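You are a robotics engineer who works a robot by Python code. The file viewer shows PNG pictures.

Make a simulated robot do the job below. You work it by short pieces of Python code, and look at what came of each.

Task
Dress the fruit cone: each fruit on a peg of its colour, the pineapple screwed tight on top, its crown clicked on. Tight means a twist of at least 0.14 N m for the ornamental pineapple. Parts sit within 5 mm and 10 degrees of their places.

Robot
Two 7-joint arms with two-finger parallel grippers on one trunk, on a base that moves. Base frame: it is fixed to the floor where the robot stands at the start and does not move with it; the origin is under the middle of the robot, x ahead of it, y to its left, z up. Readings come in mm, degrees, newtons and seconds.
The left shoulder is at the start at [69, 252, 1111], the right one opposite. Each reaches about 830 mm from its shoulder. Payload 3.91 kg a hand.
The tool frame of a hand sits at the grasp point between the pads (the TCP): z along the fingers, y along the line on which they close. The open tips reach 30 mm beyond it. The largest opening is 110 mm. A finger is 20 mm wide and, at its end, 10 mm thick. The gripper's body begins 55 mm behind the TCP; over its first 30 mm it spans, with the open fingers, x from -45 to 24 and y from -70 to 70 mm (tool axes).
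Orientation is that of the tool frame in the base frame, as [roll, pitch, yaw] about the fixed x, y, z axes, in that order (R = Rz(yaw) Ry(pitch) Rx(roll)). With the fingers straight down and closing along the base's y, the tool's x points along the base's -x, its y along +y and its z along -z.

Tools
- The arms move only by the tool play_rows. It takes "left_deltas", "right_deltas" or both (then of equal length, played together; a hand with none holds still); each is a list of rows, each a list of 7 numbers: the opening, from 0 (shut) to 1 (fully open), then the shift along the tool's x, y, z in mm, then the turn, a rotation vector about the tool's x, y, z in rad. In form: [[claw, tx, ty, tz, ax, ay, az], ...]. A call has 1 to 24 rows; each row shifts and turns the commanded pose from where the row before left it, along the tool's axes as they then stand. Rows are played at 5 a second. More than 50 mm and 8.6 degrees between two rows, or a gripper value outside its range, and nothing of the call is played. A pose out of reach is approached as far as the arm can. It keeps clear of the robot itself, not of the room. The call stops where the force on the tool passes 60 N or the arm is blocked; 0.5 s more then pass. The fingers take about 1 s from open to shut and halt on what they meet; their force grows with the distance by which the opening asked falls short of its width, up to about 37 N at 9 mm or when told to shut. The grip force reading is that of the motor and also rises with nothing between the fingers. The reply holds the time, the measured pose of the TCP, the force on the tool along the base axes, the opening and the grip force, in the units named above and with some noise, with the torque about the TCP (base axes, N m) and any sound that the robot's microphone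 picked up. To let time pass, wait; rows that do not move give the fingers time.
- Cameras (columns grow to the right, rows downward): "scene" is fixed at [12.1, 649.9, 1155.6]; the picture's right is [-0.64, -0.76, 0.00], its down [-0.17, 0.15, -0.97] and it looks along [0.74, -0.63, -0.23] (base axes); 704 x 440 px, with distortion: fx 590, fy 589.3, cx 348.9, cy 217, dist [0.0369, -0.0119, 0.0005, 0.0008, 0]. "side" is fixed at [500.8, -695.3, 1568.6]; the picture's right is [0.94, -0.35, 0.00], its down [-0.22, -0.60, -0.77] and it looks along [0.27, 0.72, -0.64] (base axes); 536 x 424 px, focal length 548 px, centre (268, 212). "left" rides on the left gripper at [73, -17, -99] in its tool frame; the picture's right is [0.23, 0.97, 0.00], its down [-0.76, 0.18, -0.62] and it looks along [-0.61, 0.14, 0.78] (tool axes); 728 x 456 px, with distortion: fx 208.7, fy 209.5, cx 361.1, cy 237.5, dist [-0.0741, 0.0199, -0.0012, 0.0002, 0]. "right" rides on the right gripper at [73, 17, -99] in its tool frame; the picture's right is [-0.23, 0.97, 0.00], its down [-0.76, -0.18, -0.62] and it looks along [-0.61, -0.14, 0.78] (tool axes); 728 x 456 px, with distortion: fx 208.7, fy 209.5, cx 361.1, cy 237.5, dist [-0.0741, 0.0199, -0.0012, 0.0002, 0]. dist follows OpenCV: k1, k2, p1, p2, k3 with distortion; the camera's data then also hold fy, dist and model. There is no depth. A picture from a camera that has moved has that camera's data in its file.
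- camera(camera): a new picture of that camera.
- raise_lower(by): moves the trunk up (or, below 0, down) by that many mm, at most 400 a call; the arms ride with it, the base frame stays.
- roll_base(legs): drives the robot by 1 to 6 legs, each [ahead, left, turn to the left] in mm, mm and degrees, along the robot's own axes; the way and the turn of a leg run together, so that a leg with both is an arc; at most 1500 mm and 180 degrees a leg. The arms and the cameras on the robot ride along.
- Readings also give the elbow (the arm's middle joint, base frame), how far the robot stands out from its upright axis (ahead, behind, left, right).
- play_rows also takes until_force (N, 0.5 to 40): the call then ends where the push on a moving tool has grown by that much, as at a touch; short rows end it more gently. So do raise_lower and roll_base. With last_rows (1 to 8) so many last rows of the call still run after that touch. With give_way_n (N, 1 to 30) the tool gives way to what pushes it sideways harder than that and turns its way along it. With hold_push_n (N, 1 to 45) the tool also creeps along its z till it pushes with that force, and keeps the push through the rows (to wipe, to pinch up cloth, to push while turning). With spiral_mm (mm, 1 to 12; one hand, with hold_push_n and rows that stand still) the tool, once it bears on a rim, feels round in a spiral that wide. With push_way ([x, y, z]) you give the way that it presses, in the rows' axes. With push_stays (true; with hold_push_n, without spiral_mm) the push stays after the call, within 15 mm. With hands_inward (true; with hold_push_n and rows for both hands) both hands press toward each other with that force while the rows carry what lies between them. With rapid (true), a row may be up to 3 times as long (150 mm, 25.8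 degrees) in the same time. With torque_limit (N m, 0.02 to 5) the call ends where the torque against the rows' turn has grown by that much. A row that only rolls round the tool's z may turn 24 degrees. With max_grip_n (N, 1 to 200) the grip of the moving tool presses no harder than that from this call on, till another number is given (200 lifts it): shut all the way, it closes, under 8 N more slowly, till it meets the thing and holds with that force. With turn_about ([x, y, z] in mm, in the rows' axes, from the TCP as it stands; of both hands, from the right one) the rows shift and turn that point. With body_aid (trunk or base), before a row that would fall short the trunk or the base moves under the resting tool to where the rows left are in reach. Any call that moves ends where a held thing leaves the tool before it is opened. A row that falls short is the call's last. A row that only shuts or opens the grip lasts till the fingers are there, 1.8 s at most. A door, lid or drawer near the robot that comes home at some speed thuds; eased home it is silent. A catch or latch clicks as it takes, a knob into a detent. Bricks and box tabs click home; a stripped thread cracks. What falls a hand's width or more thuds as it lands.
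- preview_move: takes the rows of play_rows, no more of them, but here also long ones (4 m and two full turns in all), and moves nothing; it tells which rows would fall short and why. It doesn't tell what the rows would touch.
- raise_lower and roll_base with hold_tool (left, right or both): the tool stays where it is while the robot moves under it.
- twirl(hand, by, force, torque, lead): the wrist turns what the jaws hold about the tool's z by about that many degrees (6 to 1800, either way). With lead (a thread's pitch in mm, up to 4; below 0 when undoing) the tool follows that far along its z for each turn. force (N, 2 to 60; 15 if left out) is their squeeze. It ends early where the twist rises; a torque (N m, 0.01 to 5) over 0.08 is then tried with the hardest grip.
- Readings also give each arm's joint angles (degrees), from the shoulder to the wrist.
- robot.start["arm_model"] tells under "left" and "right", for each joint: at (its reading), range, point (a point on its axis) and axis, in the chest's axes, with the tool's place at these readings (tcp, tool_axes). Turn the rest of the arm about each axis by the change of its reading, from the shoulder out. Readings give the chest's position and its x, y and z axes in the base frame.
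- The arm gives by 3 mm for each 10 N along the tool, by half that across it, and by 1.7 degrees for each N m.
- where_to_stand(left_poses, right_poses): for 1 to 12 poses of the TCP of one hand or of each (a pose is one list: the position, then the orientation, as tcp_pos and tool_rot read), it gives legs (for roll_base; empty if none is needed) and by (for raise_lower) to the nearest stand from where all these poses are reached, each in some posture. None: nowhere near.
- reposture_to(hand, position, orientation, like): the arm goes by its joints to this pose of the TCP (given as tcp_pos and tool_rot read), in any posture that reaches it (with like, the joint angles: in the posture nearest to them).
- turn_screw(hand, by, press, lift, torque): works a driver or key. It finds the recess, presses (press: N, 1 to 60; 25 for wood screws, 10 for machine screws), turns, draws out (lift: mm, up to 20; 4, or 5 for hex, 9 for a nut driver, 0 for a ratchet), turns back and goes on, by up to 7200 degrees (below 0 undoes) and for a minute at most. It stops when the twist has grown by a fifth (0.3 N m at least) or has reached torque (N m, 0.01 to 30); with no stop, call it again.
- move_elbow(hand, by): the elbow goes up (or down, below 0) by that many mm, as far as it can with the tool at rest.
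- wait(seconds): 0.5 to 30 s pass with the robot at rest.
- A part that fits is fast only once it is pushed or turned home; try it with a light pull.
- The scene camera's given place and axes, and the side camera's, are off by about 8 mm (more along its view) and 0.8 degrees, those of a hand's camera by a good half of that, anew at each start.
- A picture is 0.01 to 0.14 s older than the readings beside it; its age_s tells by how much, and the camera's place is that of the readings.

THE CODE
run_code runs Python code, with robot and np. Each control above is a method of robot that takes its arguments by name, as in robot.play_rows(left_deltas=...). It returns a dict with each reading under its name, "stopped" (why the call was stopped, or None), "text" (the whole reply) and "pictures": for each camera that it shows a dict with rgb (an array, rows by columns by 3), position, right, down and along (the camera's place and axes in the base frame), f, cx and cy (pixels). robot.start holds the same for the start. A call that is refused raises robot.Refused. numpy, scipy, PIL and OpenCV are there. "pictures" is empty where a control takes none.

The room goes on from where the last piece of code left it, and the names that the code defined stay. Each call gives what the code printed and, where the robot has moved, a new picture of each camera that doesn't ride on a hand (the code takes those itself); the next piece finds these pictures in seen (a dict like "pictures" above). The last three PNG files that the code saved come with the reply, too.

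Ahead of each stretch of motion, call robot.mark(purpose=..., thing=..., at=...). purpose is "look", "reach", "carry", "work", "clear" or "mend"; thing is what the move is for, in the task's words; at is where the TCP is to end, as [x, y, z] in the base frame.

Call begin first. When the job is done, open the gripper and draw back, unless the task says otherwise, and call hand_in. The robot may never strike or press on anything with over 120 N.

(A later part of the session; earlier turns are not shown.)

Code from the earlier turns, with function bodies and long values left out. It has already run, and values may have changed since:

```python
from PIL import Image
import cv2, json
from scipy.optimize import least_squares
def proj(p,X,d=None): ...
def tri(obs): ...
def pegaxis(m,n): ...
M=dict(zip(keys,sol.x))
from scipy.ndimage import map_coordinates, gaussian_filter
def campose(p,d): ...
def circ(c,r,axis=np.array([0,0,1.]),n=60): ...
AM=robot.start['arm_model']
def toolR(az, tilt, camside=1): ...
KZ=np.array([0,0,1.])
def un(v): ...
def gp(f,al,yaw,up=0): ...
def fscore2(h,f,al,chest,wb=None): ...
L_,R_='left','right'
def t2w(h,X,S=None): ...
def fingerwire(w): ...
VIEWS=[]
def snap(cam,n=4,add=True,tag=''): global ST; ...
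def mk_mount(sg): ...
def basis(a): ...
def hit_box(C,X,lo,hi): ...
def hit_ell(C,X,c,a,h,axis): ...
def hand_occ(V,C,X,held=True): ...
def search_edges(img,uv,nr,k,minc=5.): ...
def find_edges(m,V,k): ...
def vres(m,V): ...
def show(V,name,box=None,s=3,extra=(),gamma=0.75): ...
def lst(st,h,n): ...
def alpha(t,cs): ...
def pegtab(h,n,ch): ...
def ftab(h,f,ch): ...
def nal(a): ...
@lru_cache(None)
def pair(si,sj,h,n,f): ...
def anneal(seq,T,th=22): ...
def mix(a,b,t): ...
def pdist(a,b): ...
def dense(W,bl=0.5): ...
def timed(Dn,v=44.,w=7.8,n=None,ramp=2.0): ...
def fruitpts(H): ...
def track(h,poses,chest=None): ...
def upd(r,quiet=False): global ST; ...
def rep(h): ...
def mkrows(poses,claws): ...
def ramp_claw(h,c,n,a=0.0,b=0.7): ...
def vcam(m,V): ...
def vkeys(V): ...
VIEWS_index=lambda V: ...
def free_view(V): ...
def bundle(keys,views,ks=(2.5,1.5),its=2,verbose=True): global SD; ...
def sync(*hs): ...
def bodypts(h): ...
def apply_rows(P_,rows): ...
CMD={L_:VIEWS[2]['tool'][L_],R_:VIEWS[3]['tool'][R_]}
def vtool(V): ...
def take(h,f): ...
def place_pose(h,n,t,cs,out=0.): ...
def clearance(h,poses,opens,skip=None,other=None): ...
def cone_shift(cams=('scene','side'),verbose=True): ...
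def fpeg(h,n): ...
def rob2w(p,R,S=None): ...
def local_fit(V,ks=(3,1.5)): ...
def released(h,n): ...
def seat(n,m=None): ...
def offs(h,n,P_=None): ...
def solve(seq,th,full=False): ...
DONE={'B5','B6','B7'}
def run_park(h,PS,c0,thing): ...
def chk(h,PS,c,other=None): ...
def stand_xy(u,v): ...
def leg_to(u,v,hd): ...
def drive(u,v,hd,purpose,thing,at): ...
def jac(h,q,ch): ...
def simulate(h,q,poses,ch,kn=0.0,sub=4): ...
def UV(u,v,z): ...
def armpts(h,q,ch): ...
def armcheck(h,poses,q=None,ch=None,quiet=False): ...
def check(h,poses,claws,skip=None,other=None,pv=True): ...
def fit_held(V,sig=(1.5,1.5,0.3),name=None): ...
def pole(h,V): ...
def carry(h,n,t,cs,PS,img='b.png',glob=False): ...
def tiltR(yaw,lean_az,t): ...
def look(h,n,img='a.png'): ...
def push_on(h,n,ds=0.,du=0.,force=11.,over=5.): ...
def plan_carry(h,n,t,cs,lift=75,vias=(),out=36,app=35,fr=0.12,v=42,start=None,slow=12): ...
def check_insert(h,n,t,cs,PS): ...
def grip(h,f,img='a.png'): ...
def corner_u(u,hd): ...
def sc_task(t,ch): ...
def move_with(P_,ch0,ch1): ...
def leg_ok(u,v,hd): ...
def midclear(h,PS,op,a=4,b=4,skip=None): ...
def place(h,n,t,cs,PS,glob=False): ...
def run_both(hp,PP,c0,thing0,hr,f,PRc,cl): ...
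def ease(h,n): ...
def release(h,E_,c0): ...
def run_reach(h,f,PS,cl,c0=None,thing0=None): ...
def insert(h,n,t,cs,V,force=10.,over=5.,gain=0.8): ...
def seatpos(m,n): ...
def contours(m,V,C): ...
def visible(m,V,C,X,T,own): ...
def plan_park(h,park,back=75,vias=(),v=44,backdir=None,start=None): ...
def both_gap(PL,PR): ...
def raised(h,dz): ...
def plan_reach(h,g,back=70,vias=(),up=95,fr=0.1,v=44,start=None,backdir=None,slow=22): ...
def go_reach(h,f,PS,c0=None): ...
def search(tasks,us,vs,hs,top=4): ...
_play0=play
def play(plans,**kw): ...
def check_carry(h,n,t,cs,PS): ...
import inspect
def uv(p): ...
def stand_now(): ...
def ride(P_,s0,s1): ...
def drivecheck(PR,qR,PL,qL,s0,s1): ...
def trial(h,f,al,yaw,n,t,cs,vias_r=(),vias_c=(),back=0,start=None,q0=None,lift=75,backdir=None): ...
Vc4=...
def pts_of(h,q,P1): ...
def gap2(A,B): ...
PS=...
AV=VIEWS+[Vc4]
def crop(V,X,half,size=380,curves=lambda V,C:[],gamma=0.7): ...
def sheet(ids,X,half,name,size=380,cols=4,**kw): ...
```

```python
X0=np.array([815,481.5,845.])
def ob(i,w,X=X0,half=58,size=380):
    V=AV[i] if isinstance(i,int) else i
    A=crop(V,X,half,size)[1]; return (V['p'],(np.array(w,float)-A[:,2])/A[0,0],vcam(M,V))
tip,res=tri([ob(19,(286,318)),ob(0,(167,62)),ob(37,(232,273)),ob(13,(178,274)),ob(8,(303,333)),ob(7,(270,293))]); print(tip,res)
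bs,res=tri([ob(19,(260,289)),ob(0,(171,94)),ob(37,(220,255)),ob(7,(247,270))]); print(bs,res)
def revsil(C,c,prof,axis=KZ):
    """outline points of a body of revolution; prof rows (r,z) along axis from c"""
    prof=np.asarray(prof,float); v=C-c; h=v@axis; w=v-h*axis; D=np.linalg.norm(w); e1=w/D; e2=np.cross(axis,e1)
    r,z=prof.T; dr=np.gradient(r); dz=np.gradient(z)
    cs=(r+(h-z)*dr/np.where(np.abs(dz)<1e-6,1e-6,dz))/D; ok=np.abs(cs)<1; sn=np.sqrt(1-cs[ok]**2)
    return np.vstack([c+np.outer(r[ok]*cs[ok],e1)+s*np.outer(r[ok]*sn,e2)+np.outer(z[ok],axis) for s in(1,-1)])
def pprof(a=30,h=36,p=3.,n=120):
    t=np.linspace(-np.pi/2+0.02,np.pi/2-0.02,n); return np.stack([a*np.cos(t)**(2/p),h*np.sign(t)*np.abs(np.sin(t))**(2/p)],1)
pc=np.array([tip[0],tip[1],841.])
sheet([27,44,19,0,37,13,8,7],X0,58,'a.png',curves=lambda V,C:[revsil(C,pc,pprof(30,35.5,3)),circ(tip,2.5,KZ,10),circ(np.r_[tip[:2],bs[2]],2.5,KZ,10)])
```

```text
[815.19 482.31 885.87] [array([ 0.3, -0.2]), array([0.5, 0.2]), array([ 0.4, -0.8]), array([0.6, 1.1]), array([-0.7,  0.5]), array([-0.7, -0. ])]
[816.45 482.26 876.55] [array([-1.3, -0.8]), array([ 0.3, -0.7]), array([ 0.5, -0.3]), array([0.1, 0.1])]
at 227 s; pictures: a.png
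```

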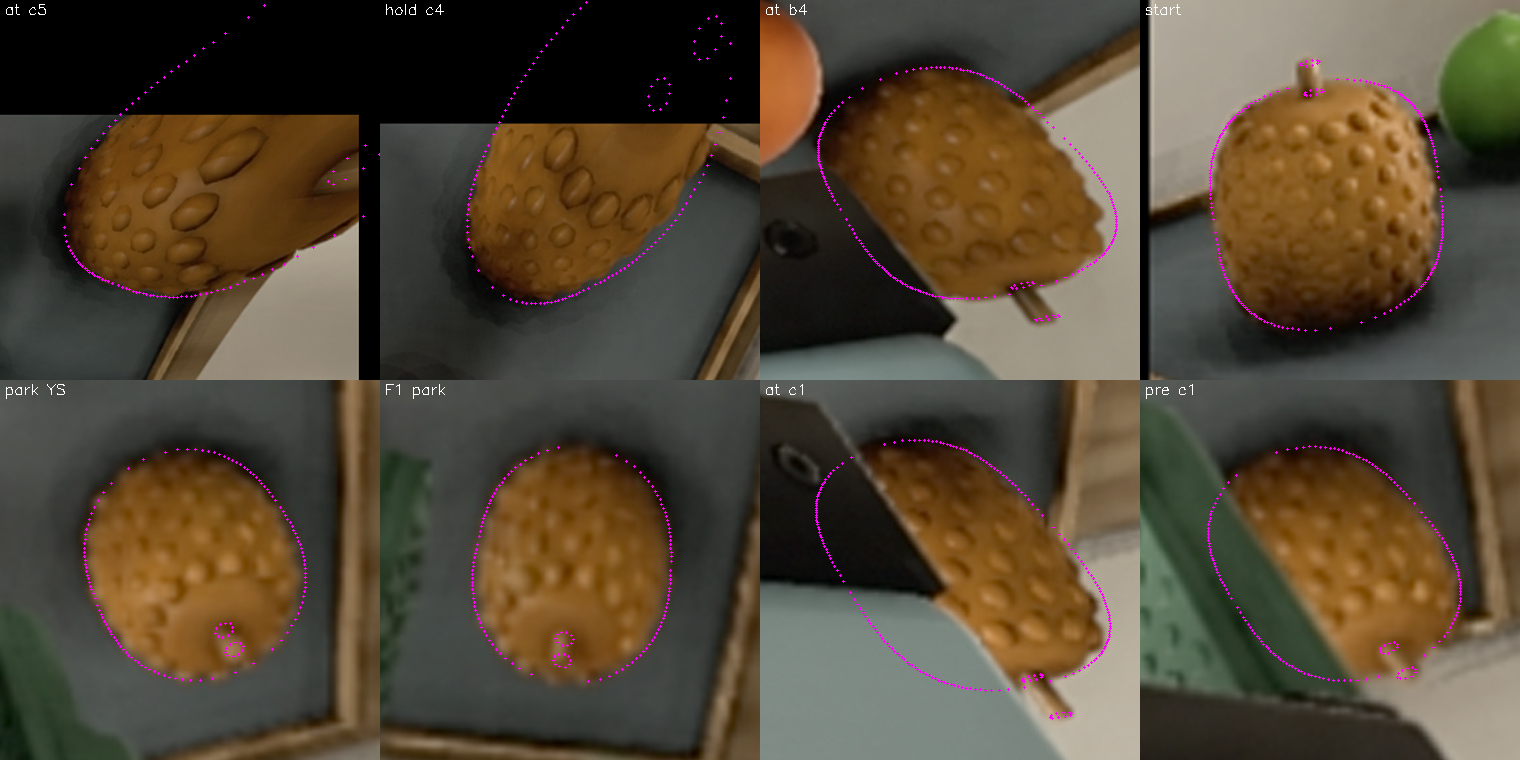

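```python
def fit_rev(views,x0,free,sig,ks=(3,2,1.5),occ=None):
    x=np.array(x0,float)
    for k in ks:
        D=[]
        for V in views:
            d=vcam(M,V); C,R=campose(V['p'],d); f=lambda x,C=C:revsil_n(C,x)
            X=f(x); u=proj(V['p'],X,d); tg=un(np.gradient(u,axis=0)); nr=np.stack([tg[:,1],-tg[:,0]],1)
            H,W=V['p']['rgb'].shape[:2]; ok=(u[:,0]>4)&(u[:,0]<W-5)&(u[:,1]>4)&(u[:,1]<H-5)
            if V['cam'] in AM:
                p,Rt=V['tool'][V['cam']]; ct=Rt.T@(C-p); xt=(X-p)@Rt; w=V['open'][V['cam']]/2
                ok&=~(hit_box(ct,xt,(-12,w-1,-56),(12,w+21,32))|hit_box(ct,xt,(-12,-w-21,-56),(12,-w+1,32))|hit_box(ct,xt,(-46,-72,-90),(26,72,-53)))
            img=gaussian_filter((V['p']['rgb']/255.)**0.75*255,(0.5,0.5,0)); idx=np.where(ok)[0]; off,good=search_edges(img,u[idx],nr[idx],k); idx=idx[good]
            D.append((V,d,f,idx,u[idx]+nr[idx]*off[good,None],nr[idx]))
        def res(y):
            z=x.copy(); z[free]=y
            return np.r_[np.concatenate([((proj(V['p'],f(z)[idx],d)-e)*n).sum(1)/0.8 for V,d,f,idx,e,n in D]),(y-np.array(x0)[free])/sig]
        s=least_squares(res,x[free],loss='soft_l1'); x[free]=s.x
    return x,[(len(q[3])) for q in D],np.median(np.abs(s.fun))
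def revsil_n(C,x,n=90):
    """outline of a superellipsoid of revolution: centre(3), a, h, p, axis tilt(2)"""
    c=x[:3]; a,h,p=x[3:6]; ax=un(np.array([x[6],x[7],1.])); e1=un(np.cross([0,1.,0],ax)); B=np.stack([e1,np.cross(ax,e1),ax],1)
    v=B.T@(C-c); w=un(v); f1=un(np.cross(w,[0.3,0.5,0.8])); f2=np.cross(w,f1); t=np.linspace(0,2*np.pi,n,endpoint=False); m=np.outer(np.cos(t),f1)+np.outer(np.sin(t),f2)
    q=p/(p-1); b=np.zeros(n)
    for it in range(6):
        N=m*np.sqrt(1-b**2)[:,None]+np.outer(b,w); nr_=np.hypot(N[:,0],N[:,1])+1e-9
        S=((a*nr_)**q+(h*np.abs(N[:,2]))**q)**(1/q); b=S/np.linalg.norm(v)
    r=a*(a*nr_/S)**(q-1); z=h*np.sign(N[:,2])*(h*np.abs(N[:,2])/S)**(q-1)
    return c+np.stack([r*N[:,0]/nr_,r*N[:,1]/nr_,z],1)@B.T
xp,nn,md=fit_rev([AV[i] for i in(27,44,19,0,37,13,8,7)],[815.4,482.2,841,29,35.5,2.8,0,0],[0,1,2,3,4,5],np.array([3,3,3,3,3,1.]))
print(xp,nn,md)
sheet([27,44,19,0,37,13,8,7],X0,58,'a.png',curves=lambda V,C:[revsil_n(C,xp),circ(np.r_[xp[:2],886],2.5,KZ,10),circ(np.r_[xp[:2],876.5],2.5,KZ,10)])
E_=ease(L_,'T2'); c0=released(L_,'T2'); DONE.add('T2'); d=pegaxis(M,'T2')[1]
for yaw in (140,160,180):
    g=(np.array([xp[0],xp[1],855.]),toolR(yaw,0,1))
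    PS=plan_reach(L_,g,back=60,vias=[(UV(810,-30,1035),tiltR(62+(yaw-62)*0.45,70,22))],start=E_,up=110,slow=30)
    print(len(PS)-1,clearance(L_,PS,76)); Q=armcheck(L_,PS)
    top=(np.array([M['cx'],M['cy'],1004+49.]),toolR(220,0,1))
    PC=timed(dense([g,(g[0]+KZ*90,g[1]),(UV(720,-100,1130),toolR(yaw+(220-yaw)*0.7,0,1)),(top[0]+KZ*65,top[1]),top],[(0.6,0.5),0.5,(0.4,0.8)]),v=42); Q2=armcheck(L_,PC,Q[-1])
print(Q2.round().astype(int))
```

```text
[815.68 482.45 840.87  28.46  34.4    3.16   0.     0.  ] [37, 31, 22, 88, 77, 88, 0, 38] 0.5088622543464818
19 finger: pine=5@17 T2=13@0 table=22@19 | body: pine=18@19 T2=37@0 cone=71@0 | other (0, 75)
  arm: pine=98@19/19 T2=118@0/19 crown=135@19/14 other=145 | least margin j6 16@11 | max step 5 | end q [110  54 -87  57  88 -84 -35] E [ 509.  480. 1078.]
  arm: pine=98@0/19 crown=135@0/14 cone=145@21/14 other=7 | least margin j6 7@12 | max step 12 | end q [135  -5 -86  73 104 -97 121] E [ 596.  169. 1200.]
20 finger: pine=5@18 T2=13@0 table=22@20 | body: pine=18@20 T2=37@0 cone=71@0 | other (0, 75)
  arm: pine=98@20/19 T2=118@0/19 crown=136@20/14 other=145 | least margin j6 17@12 | max step 5 | end q [111  54 -88  57  89 -84 -15] E [ 509.  480. 1080.]
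  arm: pine=98@0/19 crown=136@0/14 cone=146@21/14 other=7 | least margin j6 8@12 | max step 10 | end q [135  -5 -87  73 105 -96 121] E [ 596.  169. 1202.]
22 finger: pine=5@20 T2=13@0 table=22@22 | body: pine=18@22 T2=37@0 cone=71@0 | other (0, 75)
  arm: pine=98@22/19 T2=118@0/19 crown=138@22/14 other=145 | least margin j6 18@13 | max step 5 | end q [112  54 -90  57  90 -83   5] E [ 509.  480. 1083.]
  arm: pine=98@0/19 crown=138@0/14 cone=147@21/14 other=7 | least margin j6 9@12 | max step 9 | end q [135  -5 -87  73 105 -96 121] E [ 595.  169. 1204.]
[[ 112   54  -90   57   90  -83    5]
 [ 113   54  -90   57   89  -84    5]
 [ 115   54  -90   58   89  -87    6]
 [ 119   55  -89   62   89  -91   10]
 [ 122   56  -88   69   90  -94   18]
 [ 124   56  -87   75   91  -97   27]
 [ 126   55  -87   80   92  -99   36]
 [ 128   53  -86   85   94 -101   45]
 [ 129   51  -85   88   96 -103   54]
 [ 131   48  -84   90   98 -105   63]
 [ 133   44  -83   92  101 -106   71]
 [ 134   39  -83   92  103 -106   79]
 [ 136   35  -82   92  105 -106   87]
 [ 137   29  -82   90  106 -106   94]
 [ 138   24  -82   88  108 -106  100]
 [ 139   18  -82   86  108 -105  105]
 [ 140   12  -82   82  109 -104  110]
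 [ 140    6  -83   78  109 -103  114]
 [ 140   -1  -84   73  108 -101  117]
 [ 138   -5  -85   71  107  -99  119]
 [ 136   -5  -87   72  106  -97  121]
 [ 135   -5  -87   73  105  -96  121]]
at 227 s; pictures: a.png
```

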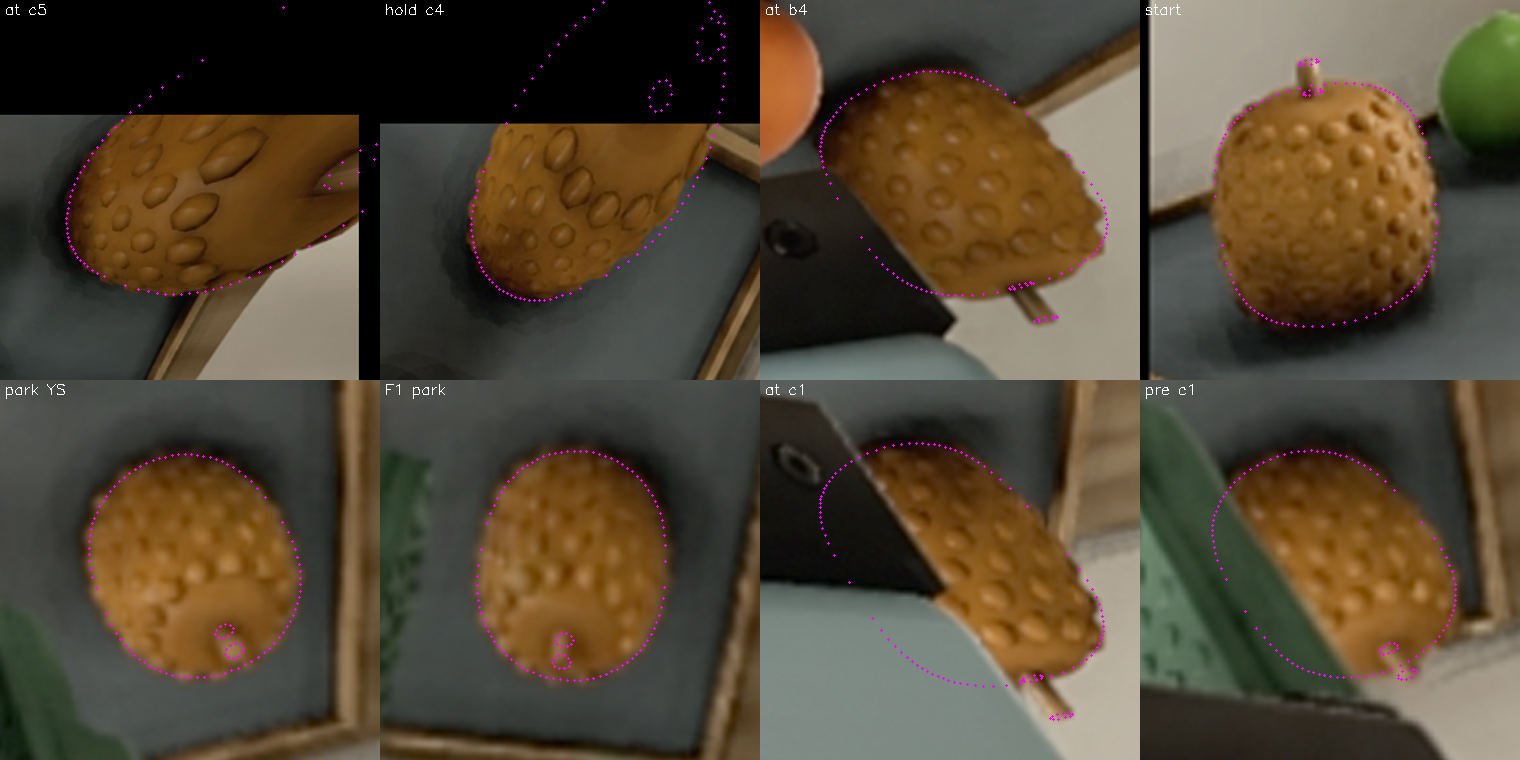

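```python
g=(np.array([xp[0],xp[1],855.]),toolR(160,0,1))
PS=plan_reach(L_,g,back=60,vias=[(UV(810,-30,1035),tiltR(106,70,22))],start=E_,up=115,slow=34)
PS=PS[:-1]+[(g[0]+KZ*5,g[1]),g]
n=len(PS)-1; cl=c0+(78/110-c0)*np.clip((np.arange(1,n+1)/n-0.25)/0.3,0,1)
ok=chk(L_,PS,cl); midclear(L_,PS,78,4,7)
if ok:
    run_reach(L_,'pineapple',PS,cl,c0,'lemon')
    V=snap(L_,tag='at pine',add=False)
    x1,nn,md=fit_rev([V],xp,[0,1,2],np.array([3,3,1.])); p,R=vtool(V); print(x1[:3],nn,md,'in tool',R.T@(x1[:3]-p))
    C,_=campose(V['p'],vcam(M,V))
    show(V,'a.png',(240,90,500,310),4,extra=[revsil_n(C,xp),circ(np.r_[xp[:2],886],2.5,KZ,10),circ(np.r_[xp[:2],876.5],2.5,KZ,10)])
```

```text
left 21 rows; finger: T2=4@0 pine=6@18 cone=22@0 | body: pine=18@21 T2=37@0 cone=71@0 | other (0, 75)
  arm: pine=98@21/19 T2=118@0/19 crown=136@21/14 other=145 | least margin j6 17@12 | max step 5 | end q [111  54 -88  57  89 -84 -15] E [ 509.  480. 1080.]
  preview: every row is in reach
  mid: [(40.4, 'pine', 14), (62.0, 'pine', 13), (65.2, 'T2', 4)]
t 228.1 stopped: - {'stops so far': 1}
t 232.7 stopped: - {'stops so far': 1}
  left [815.96, 483.62, 853.67] [-179.82, 0.055, 159.796] F [0.1, 0.1, -1.1] T [0.01, -0.01, 0.0] open 78.2 0.1 q [110.9, 53.6, -88.0, 56.5, 88.7, -83.5, -15.6] E [508.5, 480.0, 1077.3]
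   off target [ 0.3  1.2 -1.3] [-0.19  0.01 -0.2 ]
[816.47 484.05 839.64] [59] 0.6641305158122419 in tool [-0.31  0.62 14.02]
at 233 s; pictures: scene, side, a.png
```

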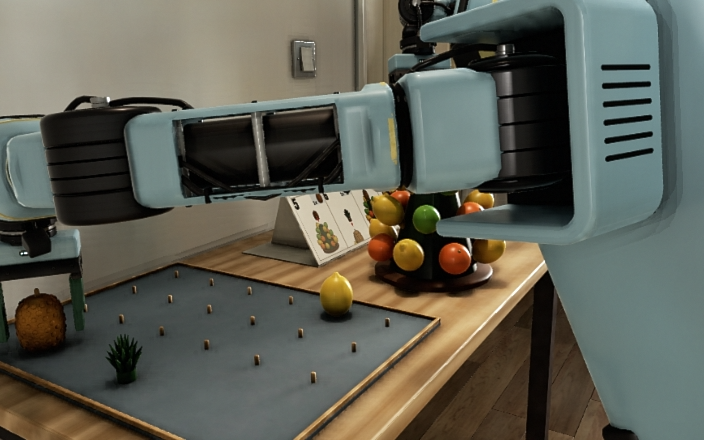

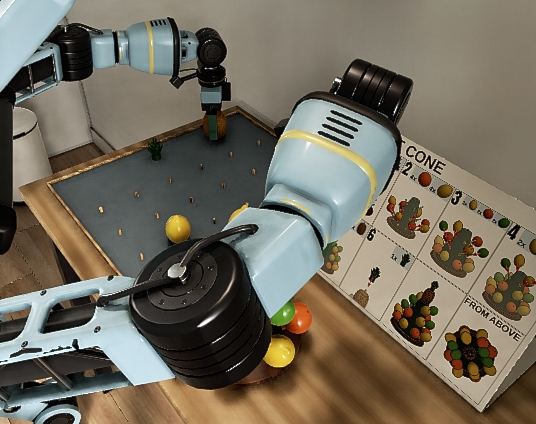

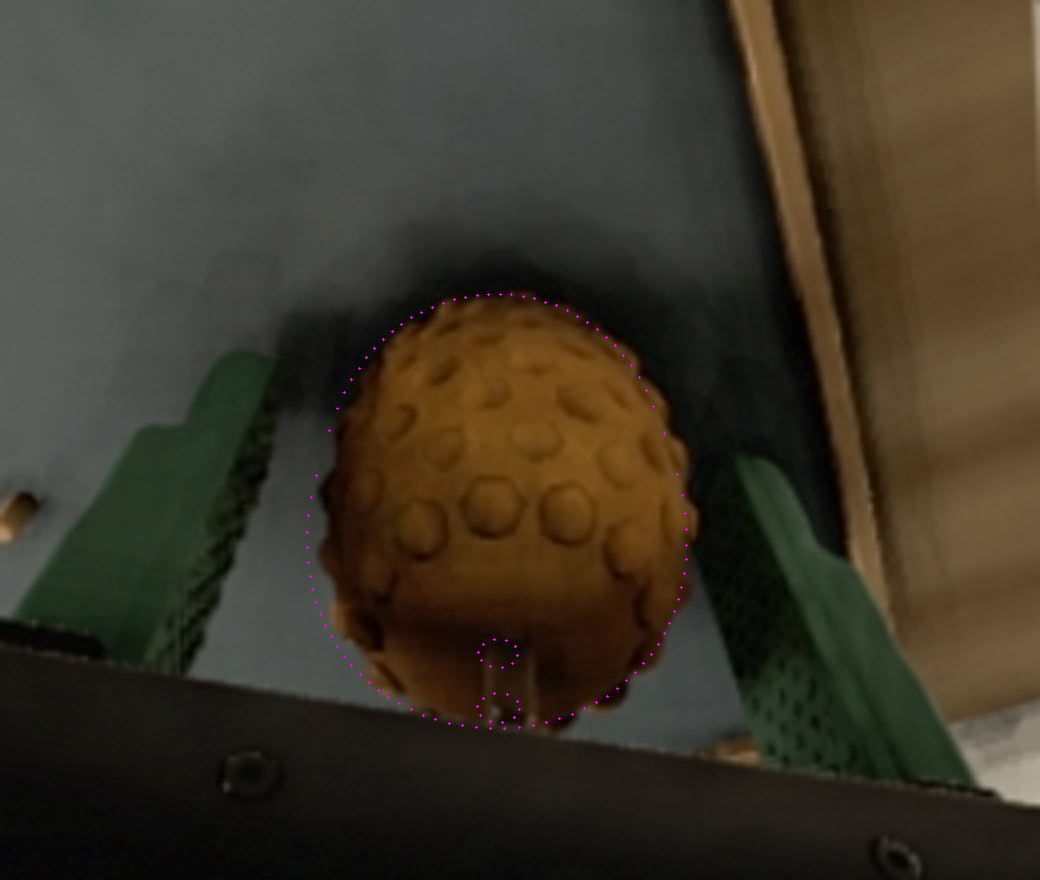

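```python
P_=CMD[L_]; r=play({L_:([P_,P_],[0])},contact=True)
Vp=snap(L_,tag='hold pine',add=False)
x1,nn,md=fit_rev([Vp],np.r_[x1[:3],xp[3:]],[0,1,2],np.array([3,3,1.])); p,R=vtool(Vp); print(x1[:3],nn,md,'in tool',R.T@(x1[:3]-p))
C,_=campose(Vp['p'],vcam(M,Vp))
show(Vp,'a.png',(270,130,470,300),5,extra=[revsil_n(C,x1),circ(np.r_[x1[:2],x1[2]+45],2.5,KZ,10),circ(np.r_[x1[:2],x1[2]+35.5],2.5,KZ,10)])
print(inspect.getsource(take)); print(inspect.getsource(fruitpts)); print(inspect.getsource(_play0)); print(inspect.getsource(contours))
PS=plan_carry(R_,'T1',22,-1,lift=0,app=20,fr=0.4); ok=check_carry(R_,'T1',22,-1,PS); print(ok)
```

```text
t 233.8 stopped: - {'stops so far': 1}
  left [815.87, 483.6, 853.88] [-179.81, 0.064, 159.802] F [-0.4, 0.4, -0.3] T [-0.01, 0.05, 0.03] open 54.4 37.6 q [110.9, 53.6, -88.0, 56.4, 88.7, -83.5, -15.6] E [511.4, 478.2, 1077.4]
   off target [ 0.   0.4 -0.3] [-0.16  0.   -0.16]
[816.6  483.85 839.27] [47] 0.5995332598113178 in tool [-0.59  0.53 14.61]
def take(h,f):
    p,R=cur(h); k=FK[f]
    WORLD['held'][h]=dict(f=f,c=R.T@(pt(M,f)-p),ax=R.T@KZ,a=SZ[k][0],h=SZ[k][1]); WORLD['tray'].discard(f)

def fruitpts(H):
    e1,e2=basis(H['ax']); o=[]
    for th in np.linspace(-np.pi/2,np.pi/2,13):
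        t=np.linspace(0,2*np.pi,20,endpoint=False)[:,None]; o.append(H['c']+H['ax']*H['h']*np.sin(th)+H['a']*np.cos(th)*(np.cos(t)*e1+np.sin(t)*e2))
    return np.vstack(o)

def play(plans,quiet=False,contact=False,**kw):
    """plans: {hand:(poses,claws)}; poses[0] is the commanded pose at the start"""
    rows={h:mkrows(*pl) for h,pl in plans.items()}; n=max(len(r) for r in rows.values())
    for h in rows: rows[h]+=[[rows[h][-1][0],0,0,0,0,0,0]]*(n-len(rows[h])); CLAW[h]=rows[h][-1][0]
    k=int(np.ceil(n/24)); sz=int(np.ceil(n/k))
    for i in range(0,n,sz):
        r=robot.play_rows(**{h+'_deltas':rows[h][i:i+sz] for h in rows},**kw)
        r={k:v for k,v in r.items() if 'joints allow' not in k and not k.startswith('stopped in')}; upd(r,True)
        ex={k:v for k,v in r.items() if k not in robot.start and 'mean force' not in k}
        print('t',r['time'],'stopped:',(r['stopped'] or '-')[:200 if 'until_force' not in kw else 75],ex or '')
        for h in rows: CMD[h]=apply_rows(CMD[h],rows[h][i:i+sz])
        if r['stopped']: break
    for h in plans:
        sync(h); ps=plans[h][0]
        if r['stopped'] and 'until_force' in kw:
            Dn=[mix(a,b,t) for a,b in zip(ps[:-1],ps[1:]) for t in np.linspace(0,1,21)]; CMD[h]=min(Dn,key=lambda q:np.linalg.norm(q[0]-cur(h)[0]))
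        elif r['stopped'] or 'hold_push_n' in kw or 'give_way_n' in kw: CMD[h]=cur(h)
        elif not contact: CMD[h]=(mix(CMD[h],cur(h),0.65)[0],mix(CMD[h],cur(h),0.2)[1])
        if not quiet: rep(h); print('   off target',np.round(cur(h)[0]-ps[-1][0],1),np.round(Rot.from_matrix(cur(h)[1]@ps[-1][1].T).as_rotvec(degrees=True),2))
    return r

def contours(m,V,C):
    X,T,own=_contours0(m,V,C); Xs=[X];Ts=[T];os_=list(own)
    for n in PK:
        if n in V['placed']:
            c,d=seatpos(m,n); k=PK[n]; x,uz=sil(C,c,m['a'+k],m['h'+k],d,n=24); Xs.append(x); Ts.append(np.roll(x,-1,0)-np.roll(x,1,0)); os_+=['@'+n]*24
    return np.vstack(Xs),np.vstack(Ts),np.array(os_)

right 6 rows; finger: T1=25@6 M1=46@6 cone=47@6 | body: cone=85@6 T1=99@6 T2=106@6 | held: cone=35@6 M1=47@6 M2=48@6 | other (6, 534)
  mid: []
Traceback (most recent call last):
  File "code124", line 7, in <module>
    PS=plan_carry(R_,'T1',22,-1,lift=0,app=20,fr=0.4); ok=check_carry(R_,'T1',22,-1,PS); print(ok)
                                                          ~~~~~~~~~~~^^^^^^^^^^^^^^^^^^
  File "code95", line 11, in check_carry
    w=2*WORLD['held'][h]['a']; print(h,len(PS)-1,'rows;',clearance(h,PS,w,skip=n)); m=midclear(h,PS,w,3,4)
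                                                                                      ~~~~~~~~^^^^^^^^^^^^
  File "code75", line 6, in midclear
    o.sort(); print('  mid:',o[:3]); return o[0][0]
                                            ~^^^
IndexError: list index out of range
at 234 s; pictures: scene, side, a.png
```

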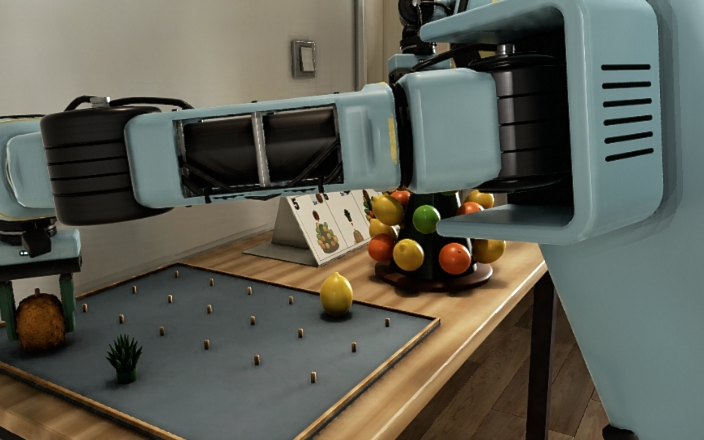

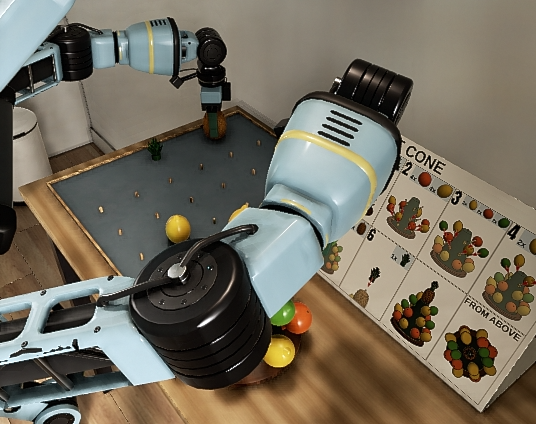

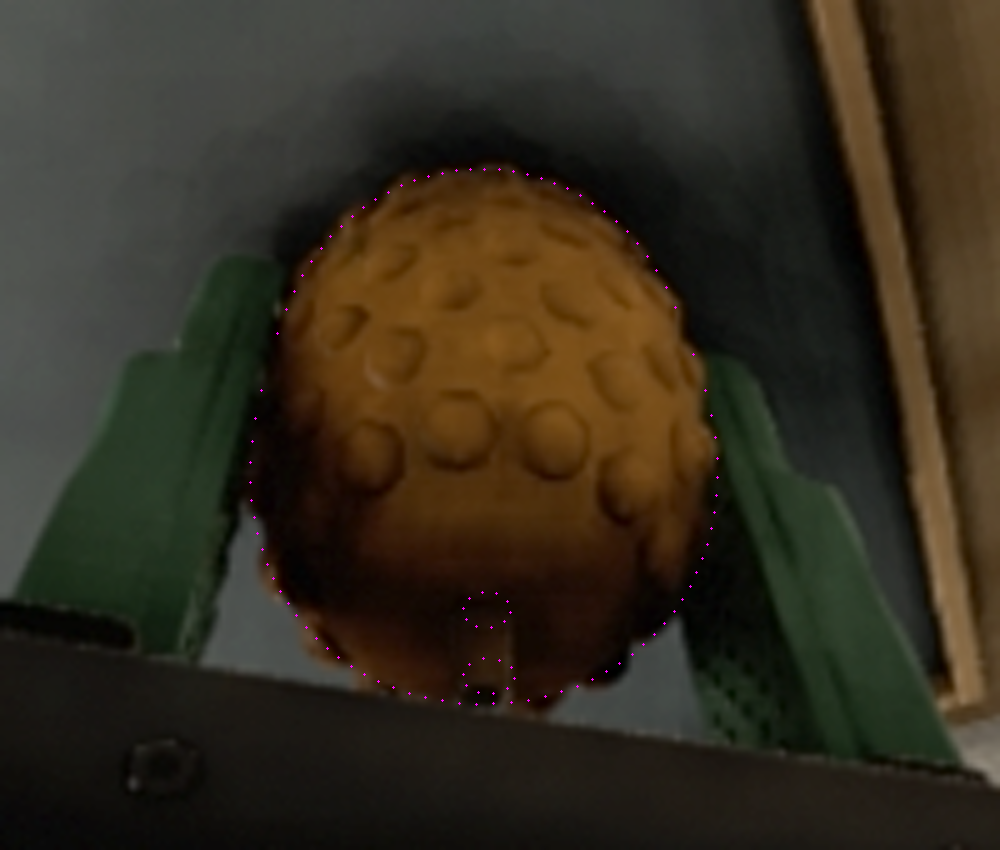

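```python
PINE=dict(f='pine',c=np.array([-0.5,0.2,14.0]),ax=R.T@KZ,a=28.5,h=35.5)
ok=check_insert(R_,'T1',22,-1,PS); t_=robot.preview_move(right_deltas=mkrows(PS,0))['text']; print(ok,t_)
print([uv(p_[0]).tolist() for p_ in PS])
if ok and t_.startswith('every'): o=place(R_,'T1',22,-1,PS)
```

```text
insert: finger: T1=17@3 cone=17@3 M1=20@3 | body: cone=54@3 T1=66@3 T2=71@3 | held: cone=3@3 M2=25@3 M1=27@3 | other (3, 519)
  arm: cone=88@9/15 T1=141@9/17 T0=149@9/15 other=471 | least margin j6 10@0 | max step 3 | end q [ 128   27  -94   76  -61   97 -103] E [ 570. -401. 1156.]
  preview: every row is in reach
True every row is in reach
[[680.0, -425.0, 1085.0], [681.0, -421.0, 1077.0], [685.0, -409.0, 1055.0], [681.0, -397.0, 1034.0], [678.0, -393.0, 1029.0], [675.0, -390.0, 1025.0], [672.0, -387.0, 1021.0]]
t 235.4 stopped: - {'stops so far': 1}
  right [755.61, -169.73, 1019.59] [179.768, -22.141, 152.901] F [0.0, 0.0, -0.6] T [0.01, 0.02, -0.01] open 42.4 36.5 q [129.4, 24.5, -92.4, 68.5, -60.8, 102.2, -107.1] E [576.3, -389.5, 1164.1]
   off target [-0.6  1.5 -1.1] [ 0.06 -0.31  0.34]
  view pre T1 213 0.48 [-0.59  0.4  -0.48 -0.04  0.03  0.05]
  held centre [ 0.15 -0.52 15.77 -0.35] was [ 0.33 -0.02 15.75] n 54 rms 0.26
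  before {'side': 0.19, 'up': 0.05, 'out': 35.08, 'tilt': 0.3} {'side': 0.69, 'up': -0.22, 'out': 34.46, 'tilt': 0.27}
t 238.0 stopped: stopped in row 9 (right hand): the force on the tool changed by as much as  {'stops so far': 1}
  right [733.96, -159.68, 996.11] [179.854, -22.161, 152.793] F [0.9, -0.2, 0.5] T [-0.01, 0.01, -0.01] open 42.4 37.4 q [127.3, 26.9, -93.6, 76.8, -61.1, 97.2, -103.0] E [568.3, -400.5, 1157.4]
   off target [ 3.2 -2.3  4.6] [-0.02 -0.19  0.2 ]
   {'side': -0.41, 'up': -0.01, 'out': 1.0, 'tilt': 0.25} {'Fside': 0.2, 'Fup': -0.3, 'Fout': 1.0}
at 238 s; pictures: scene, side, b.png
```

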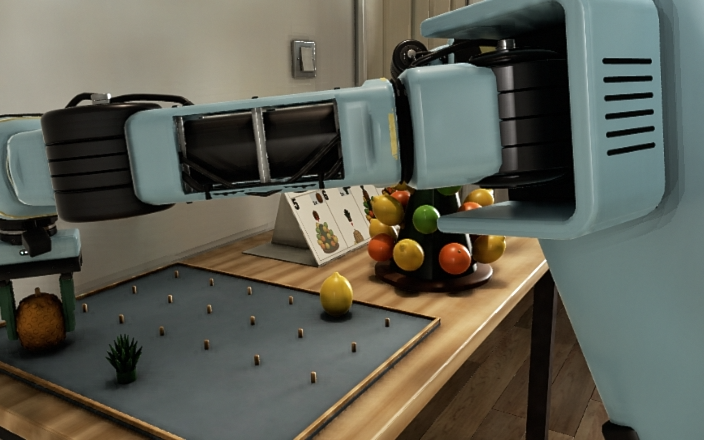

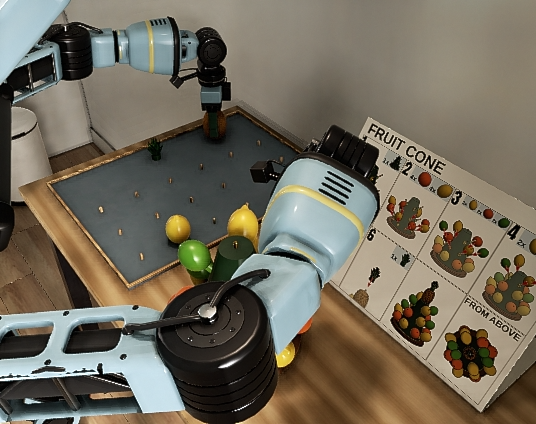

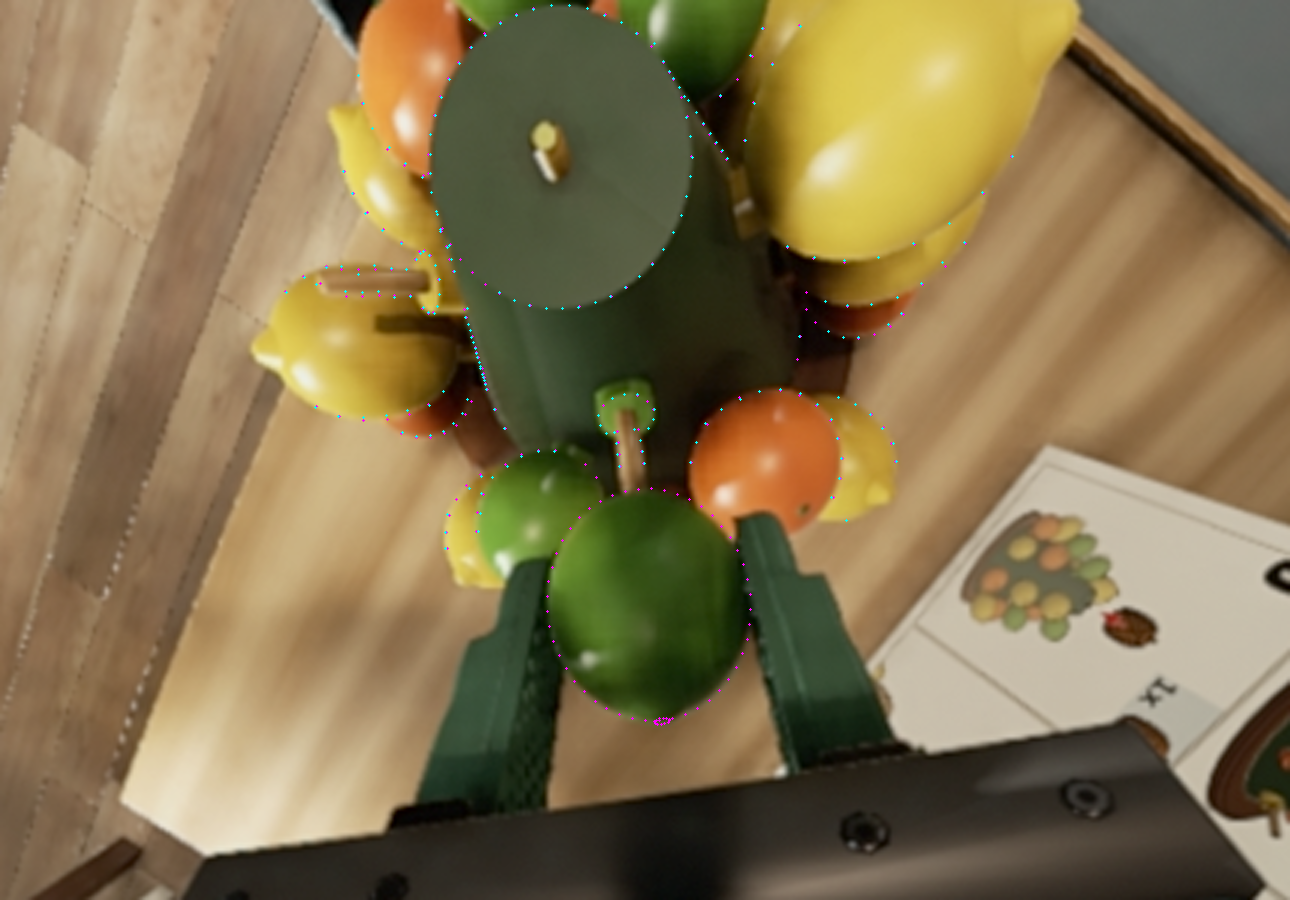

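```python
Vt1=snap(R_,tag='seat T1'); local_fit(Vt1); print(offs(R_,'T1',vtool(Vt1)))
E_=ease(R_,'T1'); c0=released(R_,'T1'); DONE.add('T1'); d=pegaxis(M,'T1')[1]
for al,yaw,t in((23,215,22),(20,200,25),(15,215,30),(15,185,30)):
    trial(R_,'a1',al,yaw,'T0',t,-1,vias_r=[(UV(705,-240,1075),tiltR(175,200,6))],vias_c=[(UV(640,-170,1075),tiltR(yaw-45,200,10)),(UV(590,-350,1095),tiltR(95,240,15))],back=60,start=E_,backdir=un(d+0.3*KZ),lift=90)
```

```text
view seat T1 202 0.47 [-0.49 -0.82  0.3   0.05  0.1   0.05]
{'side': -0.47, 'up': 0.23, 'out': 0.02, 'tilt': 0.2}
-- a1 23 215 T0 22 -1 16 finger: T2=3@7 a1=9@15 T1=11@0.5 | body: a1=38@16 T1=43@0 B5=51@16 | other (16, 282)
  arm: T3=19@16/14 cone=38@16/12 M4=65@16/15 other=201 | least margin j6 13@2 | max step 7 | end q [ 123   -8 -109   96 -112   63 -104] E [ 593. -204. 1128.]
   28 finger: table=16@0 T0=21@28 cone=22@28 | body: B5=51@0 cone=57@28 M4=67@0 | held: table=2@0 cone=3@28 M0=12@28 | other (0, 282)
  arm: T3=19@0/14 cone=38@1/12 M4=65@0/15 other=207 | least margin j2 15@0 | max step 6 | end q [137  55 -99 126 -81  67   6] E [ 464. -529. 1176.]
  mid: [(26.1, 'cone', 18), (27.1, 'cone', 19), (27.2, 'cone', 15)]
-- a1 20 200 T0 25 -1 16 finger: T2=5@7 a1=9@15 T1=11@0.5 | body: a1=38@16 T1=43@0 cone=55@0 | other (16, 264)
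  arm: T3=36@16/14 cone=49@16/12 T2=75@16/14 other=182 | least margin j2 11@16 | max step 6 | end q [ 125  -12 -110   92 -106   67  -92] E [ 588. -181. 1136.]
   26 finger: table=16@0 T0=21@26 cone=22@26 | body: B5=60@0 cone=61@26 T0=70@26 | held: table=2@0 cone=3@26 M0=12@26 | other (0, 264)
  arm: T3=36@0/14 cone=49@1/12 T2=75@0/14 other=191 | least margin j2 11@0 | max step 6 | end q [135  57 -98 127 -82  64   6] E [ 456. -537. 1168.]
  mid: [(26.1, 'cone', 16), (26.4, 'cone', 17), (27.2, 'cone', 14)]
-- a1 15 215 T0 30 -1 16 finger: T2=5@7 a1=9@15 T1=11@0.5 | body: a1=38@16 T1=43@0 cone=55@0 | other (16, 271)
  arm: T3=24@16/14 cone=36@16/12 T2=60@16/14 other=207 | least margin j6 13@2 | max step 6 | end q [ 122   -9 -106   89 -101   66 -114] E [ 592. -194. 1122.]
   28 finger: table=17@0 cone=21@28 T0=21@28 | body: B5=57@0 cone=67@28 T0=70@28 | held: table=2@0 cone=4@28 M0=12@28 | other (0, 271)
  arm: T3=24@0/14 cone=36@0/12 T2=60@0/14 other=211 | least margin j2 14@0 | max step 7 | end q [135  60 -99 129 -83  59   4] E [ 442. -547. 1162.]
  mid: [(25.4, 'cone', 18), (26.7, 'cone', 15), (27.0, 'cone', 17)]
-- a1 15 185 T0 30 -1 16 finger: T2=7@6.5 a1=9@15 T1=11@0.5 | body: a1=38@16 T1=43@0 cone=55@0 | other (16, 251)
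  arm: T3=47@16/13 cone=52@16/11 T2=78@16/14 other=177 | least margin j2 8@16 | max step 6 | end q [ 125  -15 -109   86  -98   71  -83] E [ 582. -164. 1137.]
   25 finger: table=17@0 cone=21@25 T0=21@25 | body: cone=67@25 B5=70@0 T0=70@25 | held: table=2@0 cone=4@25 M0=12@25 | other (1, 251)
  arm: T3=47@0/13 cone=52@0/11 T2=78@0/14 other=187 | least margin j2 8@0 | max step 7 | end q [133  60 -97 129 -83  60   4] E [ 443. -547. 1159.]
  mid: [(25.8, 'cone', 15), (27.0, 'cone', 13), (27.1, 'cone', 14)]
at 238 s; pictures: none, as the robot has not moved
```

```python
for al,yaw,t in((20,190,25),(22,185,23),(22,195,23)):
    trial(R_,'a1',al,yaw,'T0',t,-1,vias_r=[(UV(725,-250,1100),tiltR(170,170,4))],vias_c=[(UV(645,-150,1080),tiltR(yaw-35,190,12)),(UV(595,-350,1100),tiltR(95,240,15))],back=60,start=E_,backdir=un(d+0.3*KZ),lift=90)
g=gp('a1',22,190)
PS=plan_reach(R_,g,back=60,vias=[(UV(725,-250,1100),tiltR(170,170,4)),(UV(665,-110,1020),tiltR(185,190,15))],start=E_,backdir=un(d+0.3*KZ),up=70)
ok,cl=go_reach(R_,'a1',PS,c0)
```

```text
-- a1 20 190 T0 25 -1 16 finger: a1=9@15 T1=11@0.5 table=16@16 | body: a1=38@16 T1=43@0 cone=55@0 | other (16, 257)
  arm: T3=47@16/14 cone=56@16/11 T2=83@16/14 other=170 | least margin j2 8@16 | max step 6 | end q [ 126  -15 -111   90 -104   69  -82] E [ 583. -166. 1144.]
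   25 finger: table=16@0 T0=21@25 cone=22@25 | body: cone=61@25 B5=67@0 T0=70@25 | held: table=2@0 cone=3@25 M0=12@25 | other (0, 257)
  arm: T3=47@0/14 cone=56@0/11 T2=83@0/14 other=181 | least margin j2 8@0 | max step 6 | end q [136  57 -99 127 -82  64   6] E [ 456. -536. 1170.]
  mid: [(29.7, 'cone', 16), (30.3, 'cone', 15), (32.1, 'cone', 14)]
-- a1 22 185 T0 23 -1 16 finger: a1=9@15 T1=11@0.5 table=16@16 | body: a1=38@16 T1=43@0 cone=55@0 | other (16, 256)
  arm: T3=54@16/14 cone=59@16/11 T2=90@16/14 other=159 | least margin j2 7@16 | max step 6 | end q [ 127  -16 -112   90 -104   70  -75] E [ 579. -157. 1149.]
   25 finger: table=16@0 T0=21@25 cone=22@25 | body: cone=58@25 T0=70@25 B5=70@0 | held: table=2@0 cone=3@25 M0=12@25 | other (0, 256)
  arm: T3=54@0/14 cone=59@0/11 T2=90@0/14 other=173 | least margin j2 7@0 | max step 6 | end q [136  56 -99 126 -81  66   6] E [ 461. -532. 1173.]
  mid: [(29.0, 'cone', 16), (29.7, 'cone', 15), (30.4, 'T0', 19)]
-- a1 22 195 T0 23 -1 16 finger: a1=9@15 T1=11@0.5 table=16@16 | body: a1=38@16 T1=43@0 cone=55@0 | other (16, 262)
  arm: T3=43@16/14 cone=55@16/11 T2=82@16/14 other=172 | least margin j2 9@16 | max step 7 | end q [ 126  -14 -111   92 -107   67  -84] E [ 584. -172. 1144.]
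   26 finger: table=16@0 T0=21@26 cone=22@26 | body: cone=58@26 B5=63@0 T0=70@26 | held: table=2@0 cone=3@26 M0=12@26 | other (0, 262)
  arm: T3=43@0/14 cone=55@0/11 T2=82@0/14 other=183 | least margin j2 9@0 | max step 6 | end q [137  56 -99 126 -81  66   6] E [ 461. -532. 1174.]
  mid: [(29.3, 'cone', 17), (29.8, 'cone', 16), (31.1, 'T0', 20)]
right 17 rows; finger: T1=4@0.5 a1=9@16 table=16@17 | body: a1=38@17 T1=43@0 cone=55@0 | other (17, 259)
  arm: T3=49@17/14 cone=58@17/11 T2=86@17/14 other=167 | least margin j2 8@17 | max step 6 | end q [ 127  -15 -112   91 -106   68  -80] E [ 582. -164. 1148.]
  preview: every row is in reach
  mid: [(32.3, 'T1', 4), (37.2, 'T2', 7), (39.8, 'T2', 6)]
at 238 s; pictures: scene, side
```

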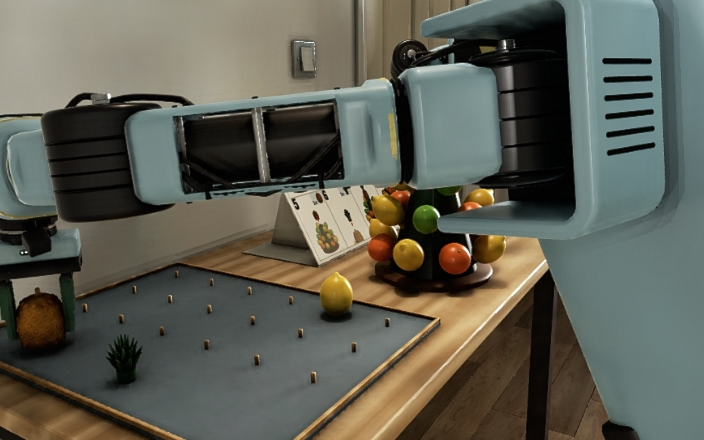

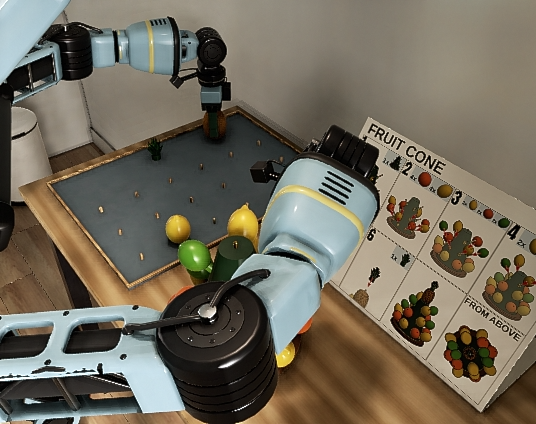

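```python
if ok:
    run_reach(R_,'a1',PS,cl,c0,'lime'); grip(R_,'a1')
    PS=plan_carry(R_,'T0',23,-1,lift=90,vias=[(UV(648,-150,1080),tiltR(158,190,13)),(UV(595,-350,1100),tiltR(95,240,15))]); ok=check_carry(R_,'T0',23,-1,PS); print(ok)
```

```text
t 238.6 stopped: - {'stops so far': 1}
t 242.5 stopped: - {'stops so far': 1}
  right [625.17, 128.57, 848.1] [179.788, 21.8, -170.228] F [-0.5, -0.8, -0.2] T [0.04, 0.02, 0.0] open 66.1 0.1 q [122.8, -13.6, -109.8, 91.2, -109.0, 71.1, -80.2] E [582.7, -171.7, 1132.3]
   off target [-1.9 -2.4 -2.6] [ 0.16  0.23 -0.15]
  view at a1 75 0.5 [ 0.19  0.69 -0.45 -0.07 -0.01  0.02]
  fruit in tool [-2.73  1.97 15.27]
t 243.6 stopped: - {'stops so far': 1}
  right [628.8, 131.71, 848.68] [-179.855, 21.956, -169.948] F [-1.0, 0.7, -0.1] T [0.02, -0.01, 0.01] open 47.3 36.7 q [122.9, -14.2, -109.8, 90.1, -108.8, 71.2, -81.1] E [581.1, -168.7, 1135.2]
   off target [ 0.8 -0.1 -1.4] [-0.17 -0.03  0.03]
  held centre [ 1.28 -0.44 14.87 -0.25] was [ 0.23 -0.03 14.8 ] n 62 rms 0.3
right 23 rows; finger: table=15@0 T0=29@23 cone=39@12 | body: B5=68@0 table=87@0 cone=88@0 | held: table=2@0 M0=29@23 cone=30@16 | other (0, 258)
  mid: [(30.3, 'cone', 16), (31.7, 'cone', 15), (33.0, 'T0', 19)]
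  exact preview: every row is in reach
  insert: finger: T0=21@3 cone=21@3 M0=25@3 | body: cone=58@3 T0=69@3 T3=80@3 | held: cone=3@3 M0=12@3 T1=41@3 | other (3, 591)
  arm: T3=42@0/14 cone=49@0/11 M4=81@0/14 other=177 | least margin j2 9@0 | max step 6 | end q [129  56 -92 126 -84  69   7] E [ 464. -533. 1158.]
  preview: every row is in reach
True
at 244 s; pictures: scene, side, a.png
```

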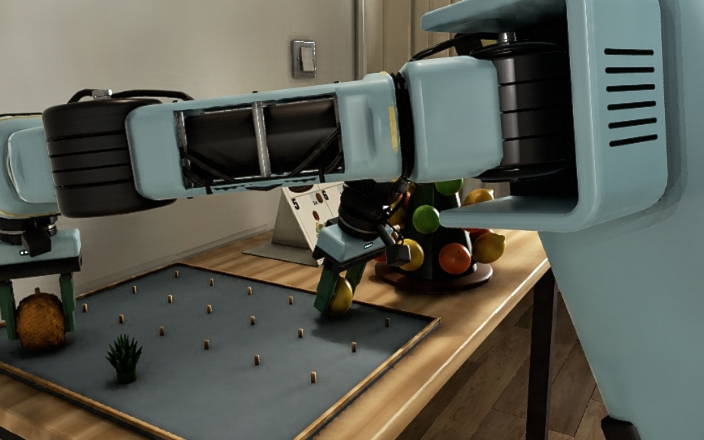

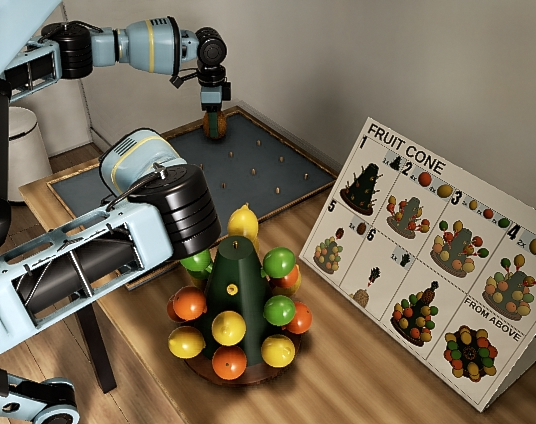

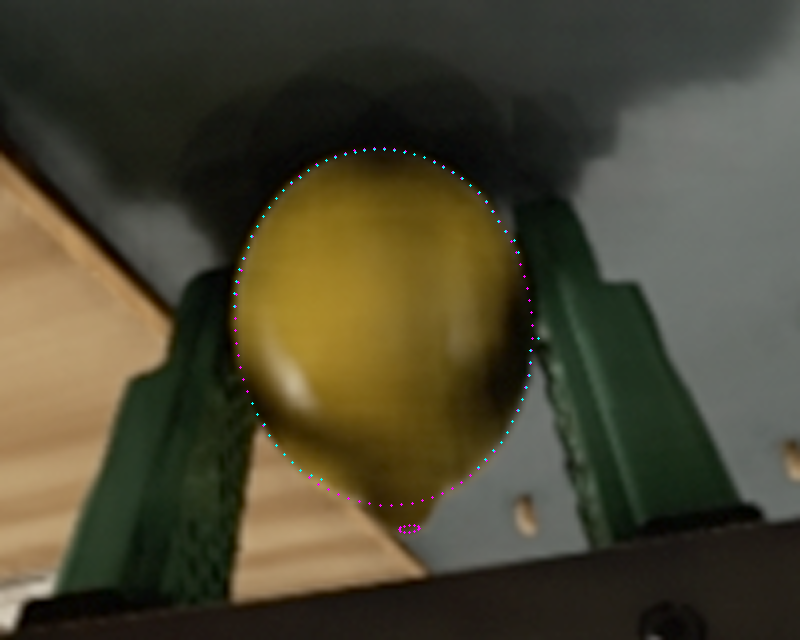

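```python
o=place(R_,'T0',23,-1,PS)
```

```text
t 248.5 stopped: - {'stops so far': 1}
  right [628.1, -213.78, 1022.83] [179.992, -23.38, 62.556] F [-0.3, 0.4, 0.4] T [-0.03, -0.01, 0.0] open 47.3 36.7 q [132.6, 60.2, -88.1, 127.5, -77.9, 73.4, 4.0] E [440.9, -548.2, 1155.5]
   off target [1.7 1.  0.1] [ 0.17 -0.07  0.08]
  view pre T0 190 0.39 [-0.35  0.29  0.03  0.03 -0.02 -0.02]
  held centre [ 0.93 -0.23 14.86  0.02] was [ 0.75 -0.23 14.84] n 57 rms 0.52
  before {'side': 0.51, 'up': 1.46, 'out': 34.95, 'tilt': 0.23} {'side': 0.94, 'up': 1.49, 'out': 34.8, 'tilt': 0.2}
t 250.6 stopped: - {'stops so far': 1}
  right [640.27, -192.19, 997.36] [179.951, -23.5, 62.551] F [-4.4, -3.6, 6.7] T [0.01, 0.03, 0.05] open 47.3 37.3 q [130.8, 56.0, -91.5, 126.2, -82.4, 69.6, 6.4] E [464.5, -534.4, 1153.2]
   off target [ 0.5 -2.5  3.8] [ 0.23 -0.15  0.04]
   {'side': 1.8, 'up': 1.02, 'out': -0.73, 'tilt': 0.31} {'Fside': -2.2, 'Fup': 1.1, 'Fout': 8.4}
at 251 s; pictures: scene, side, b.png
```

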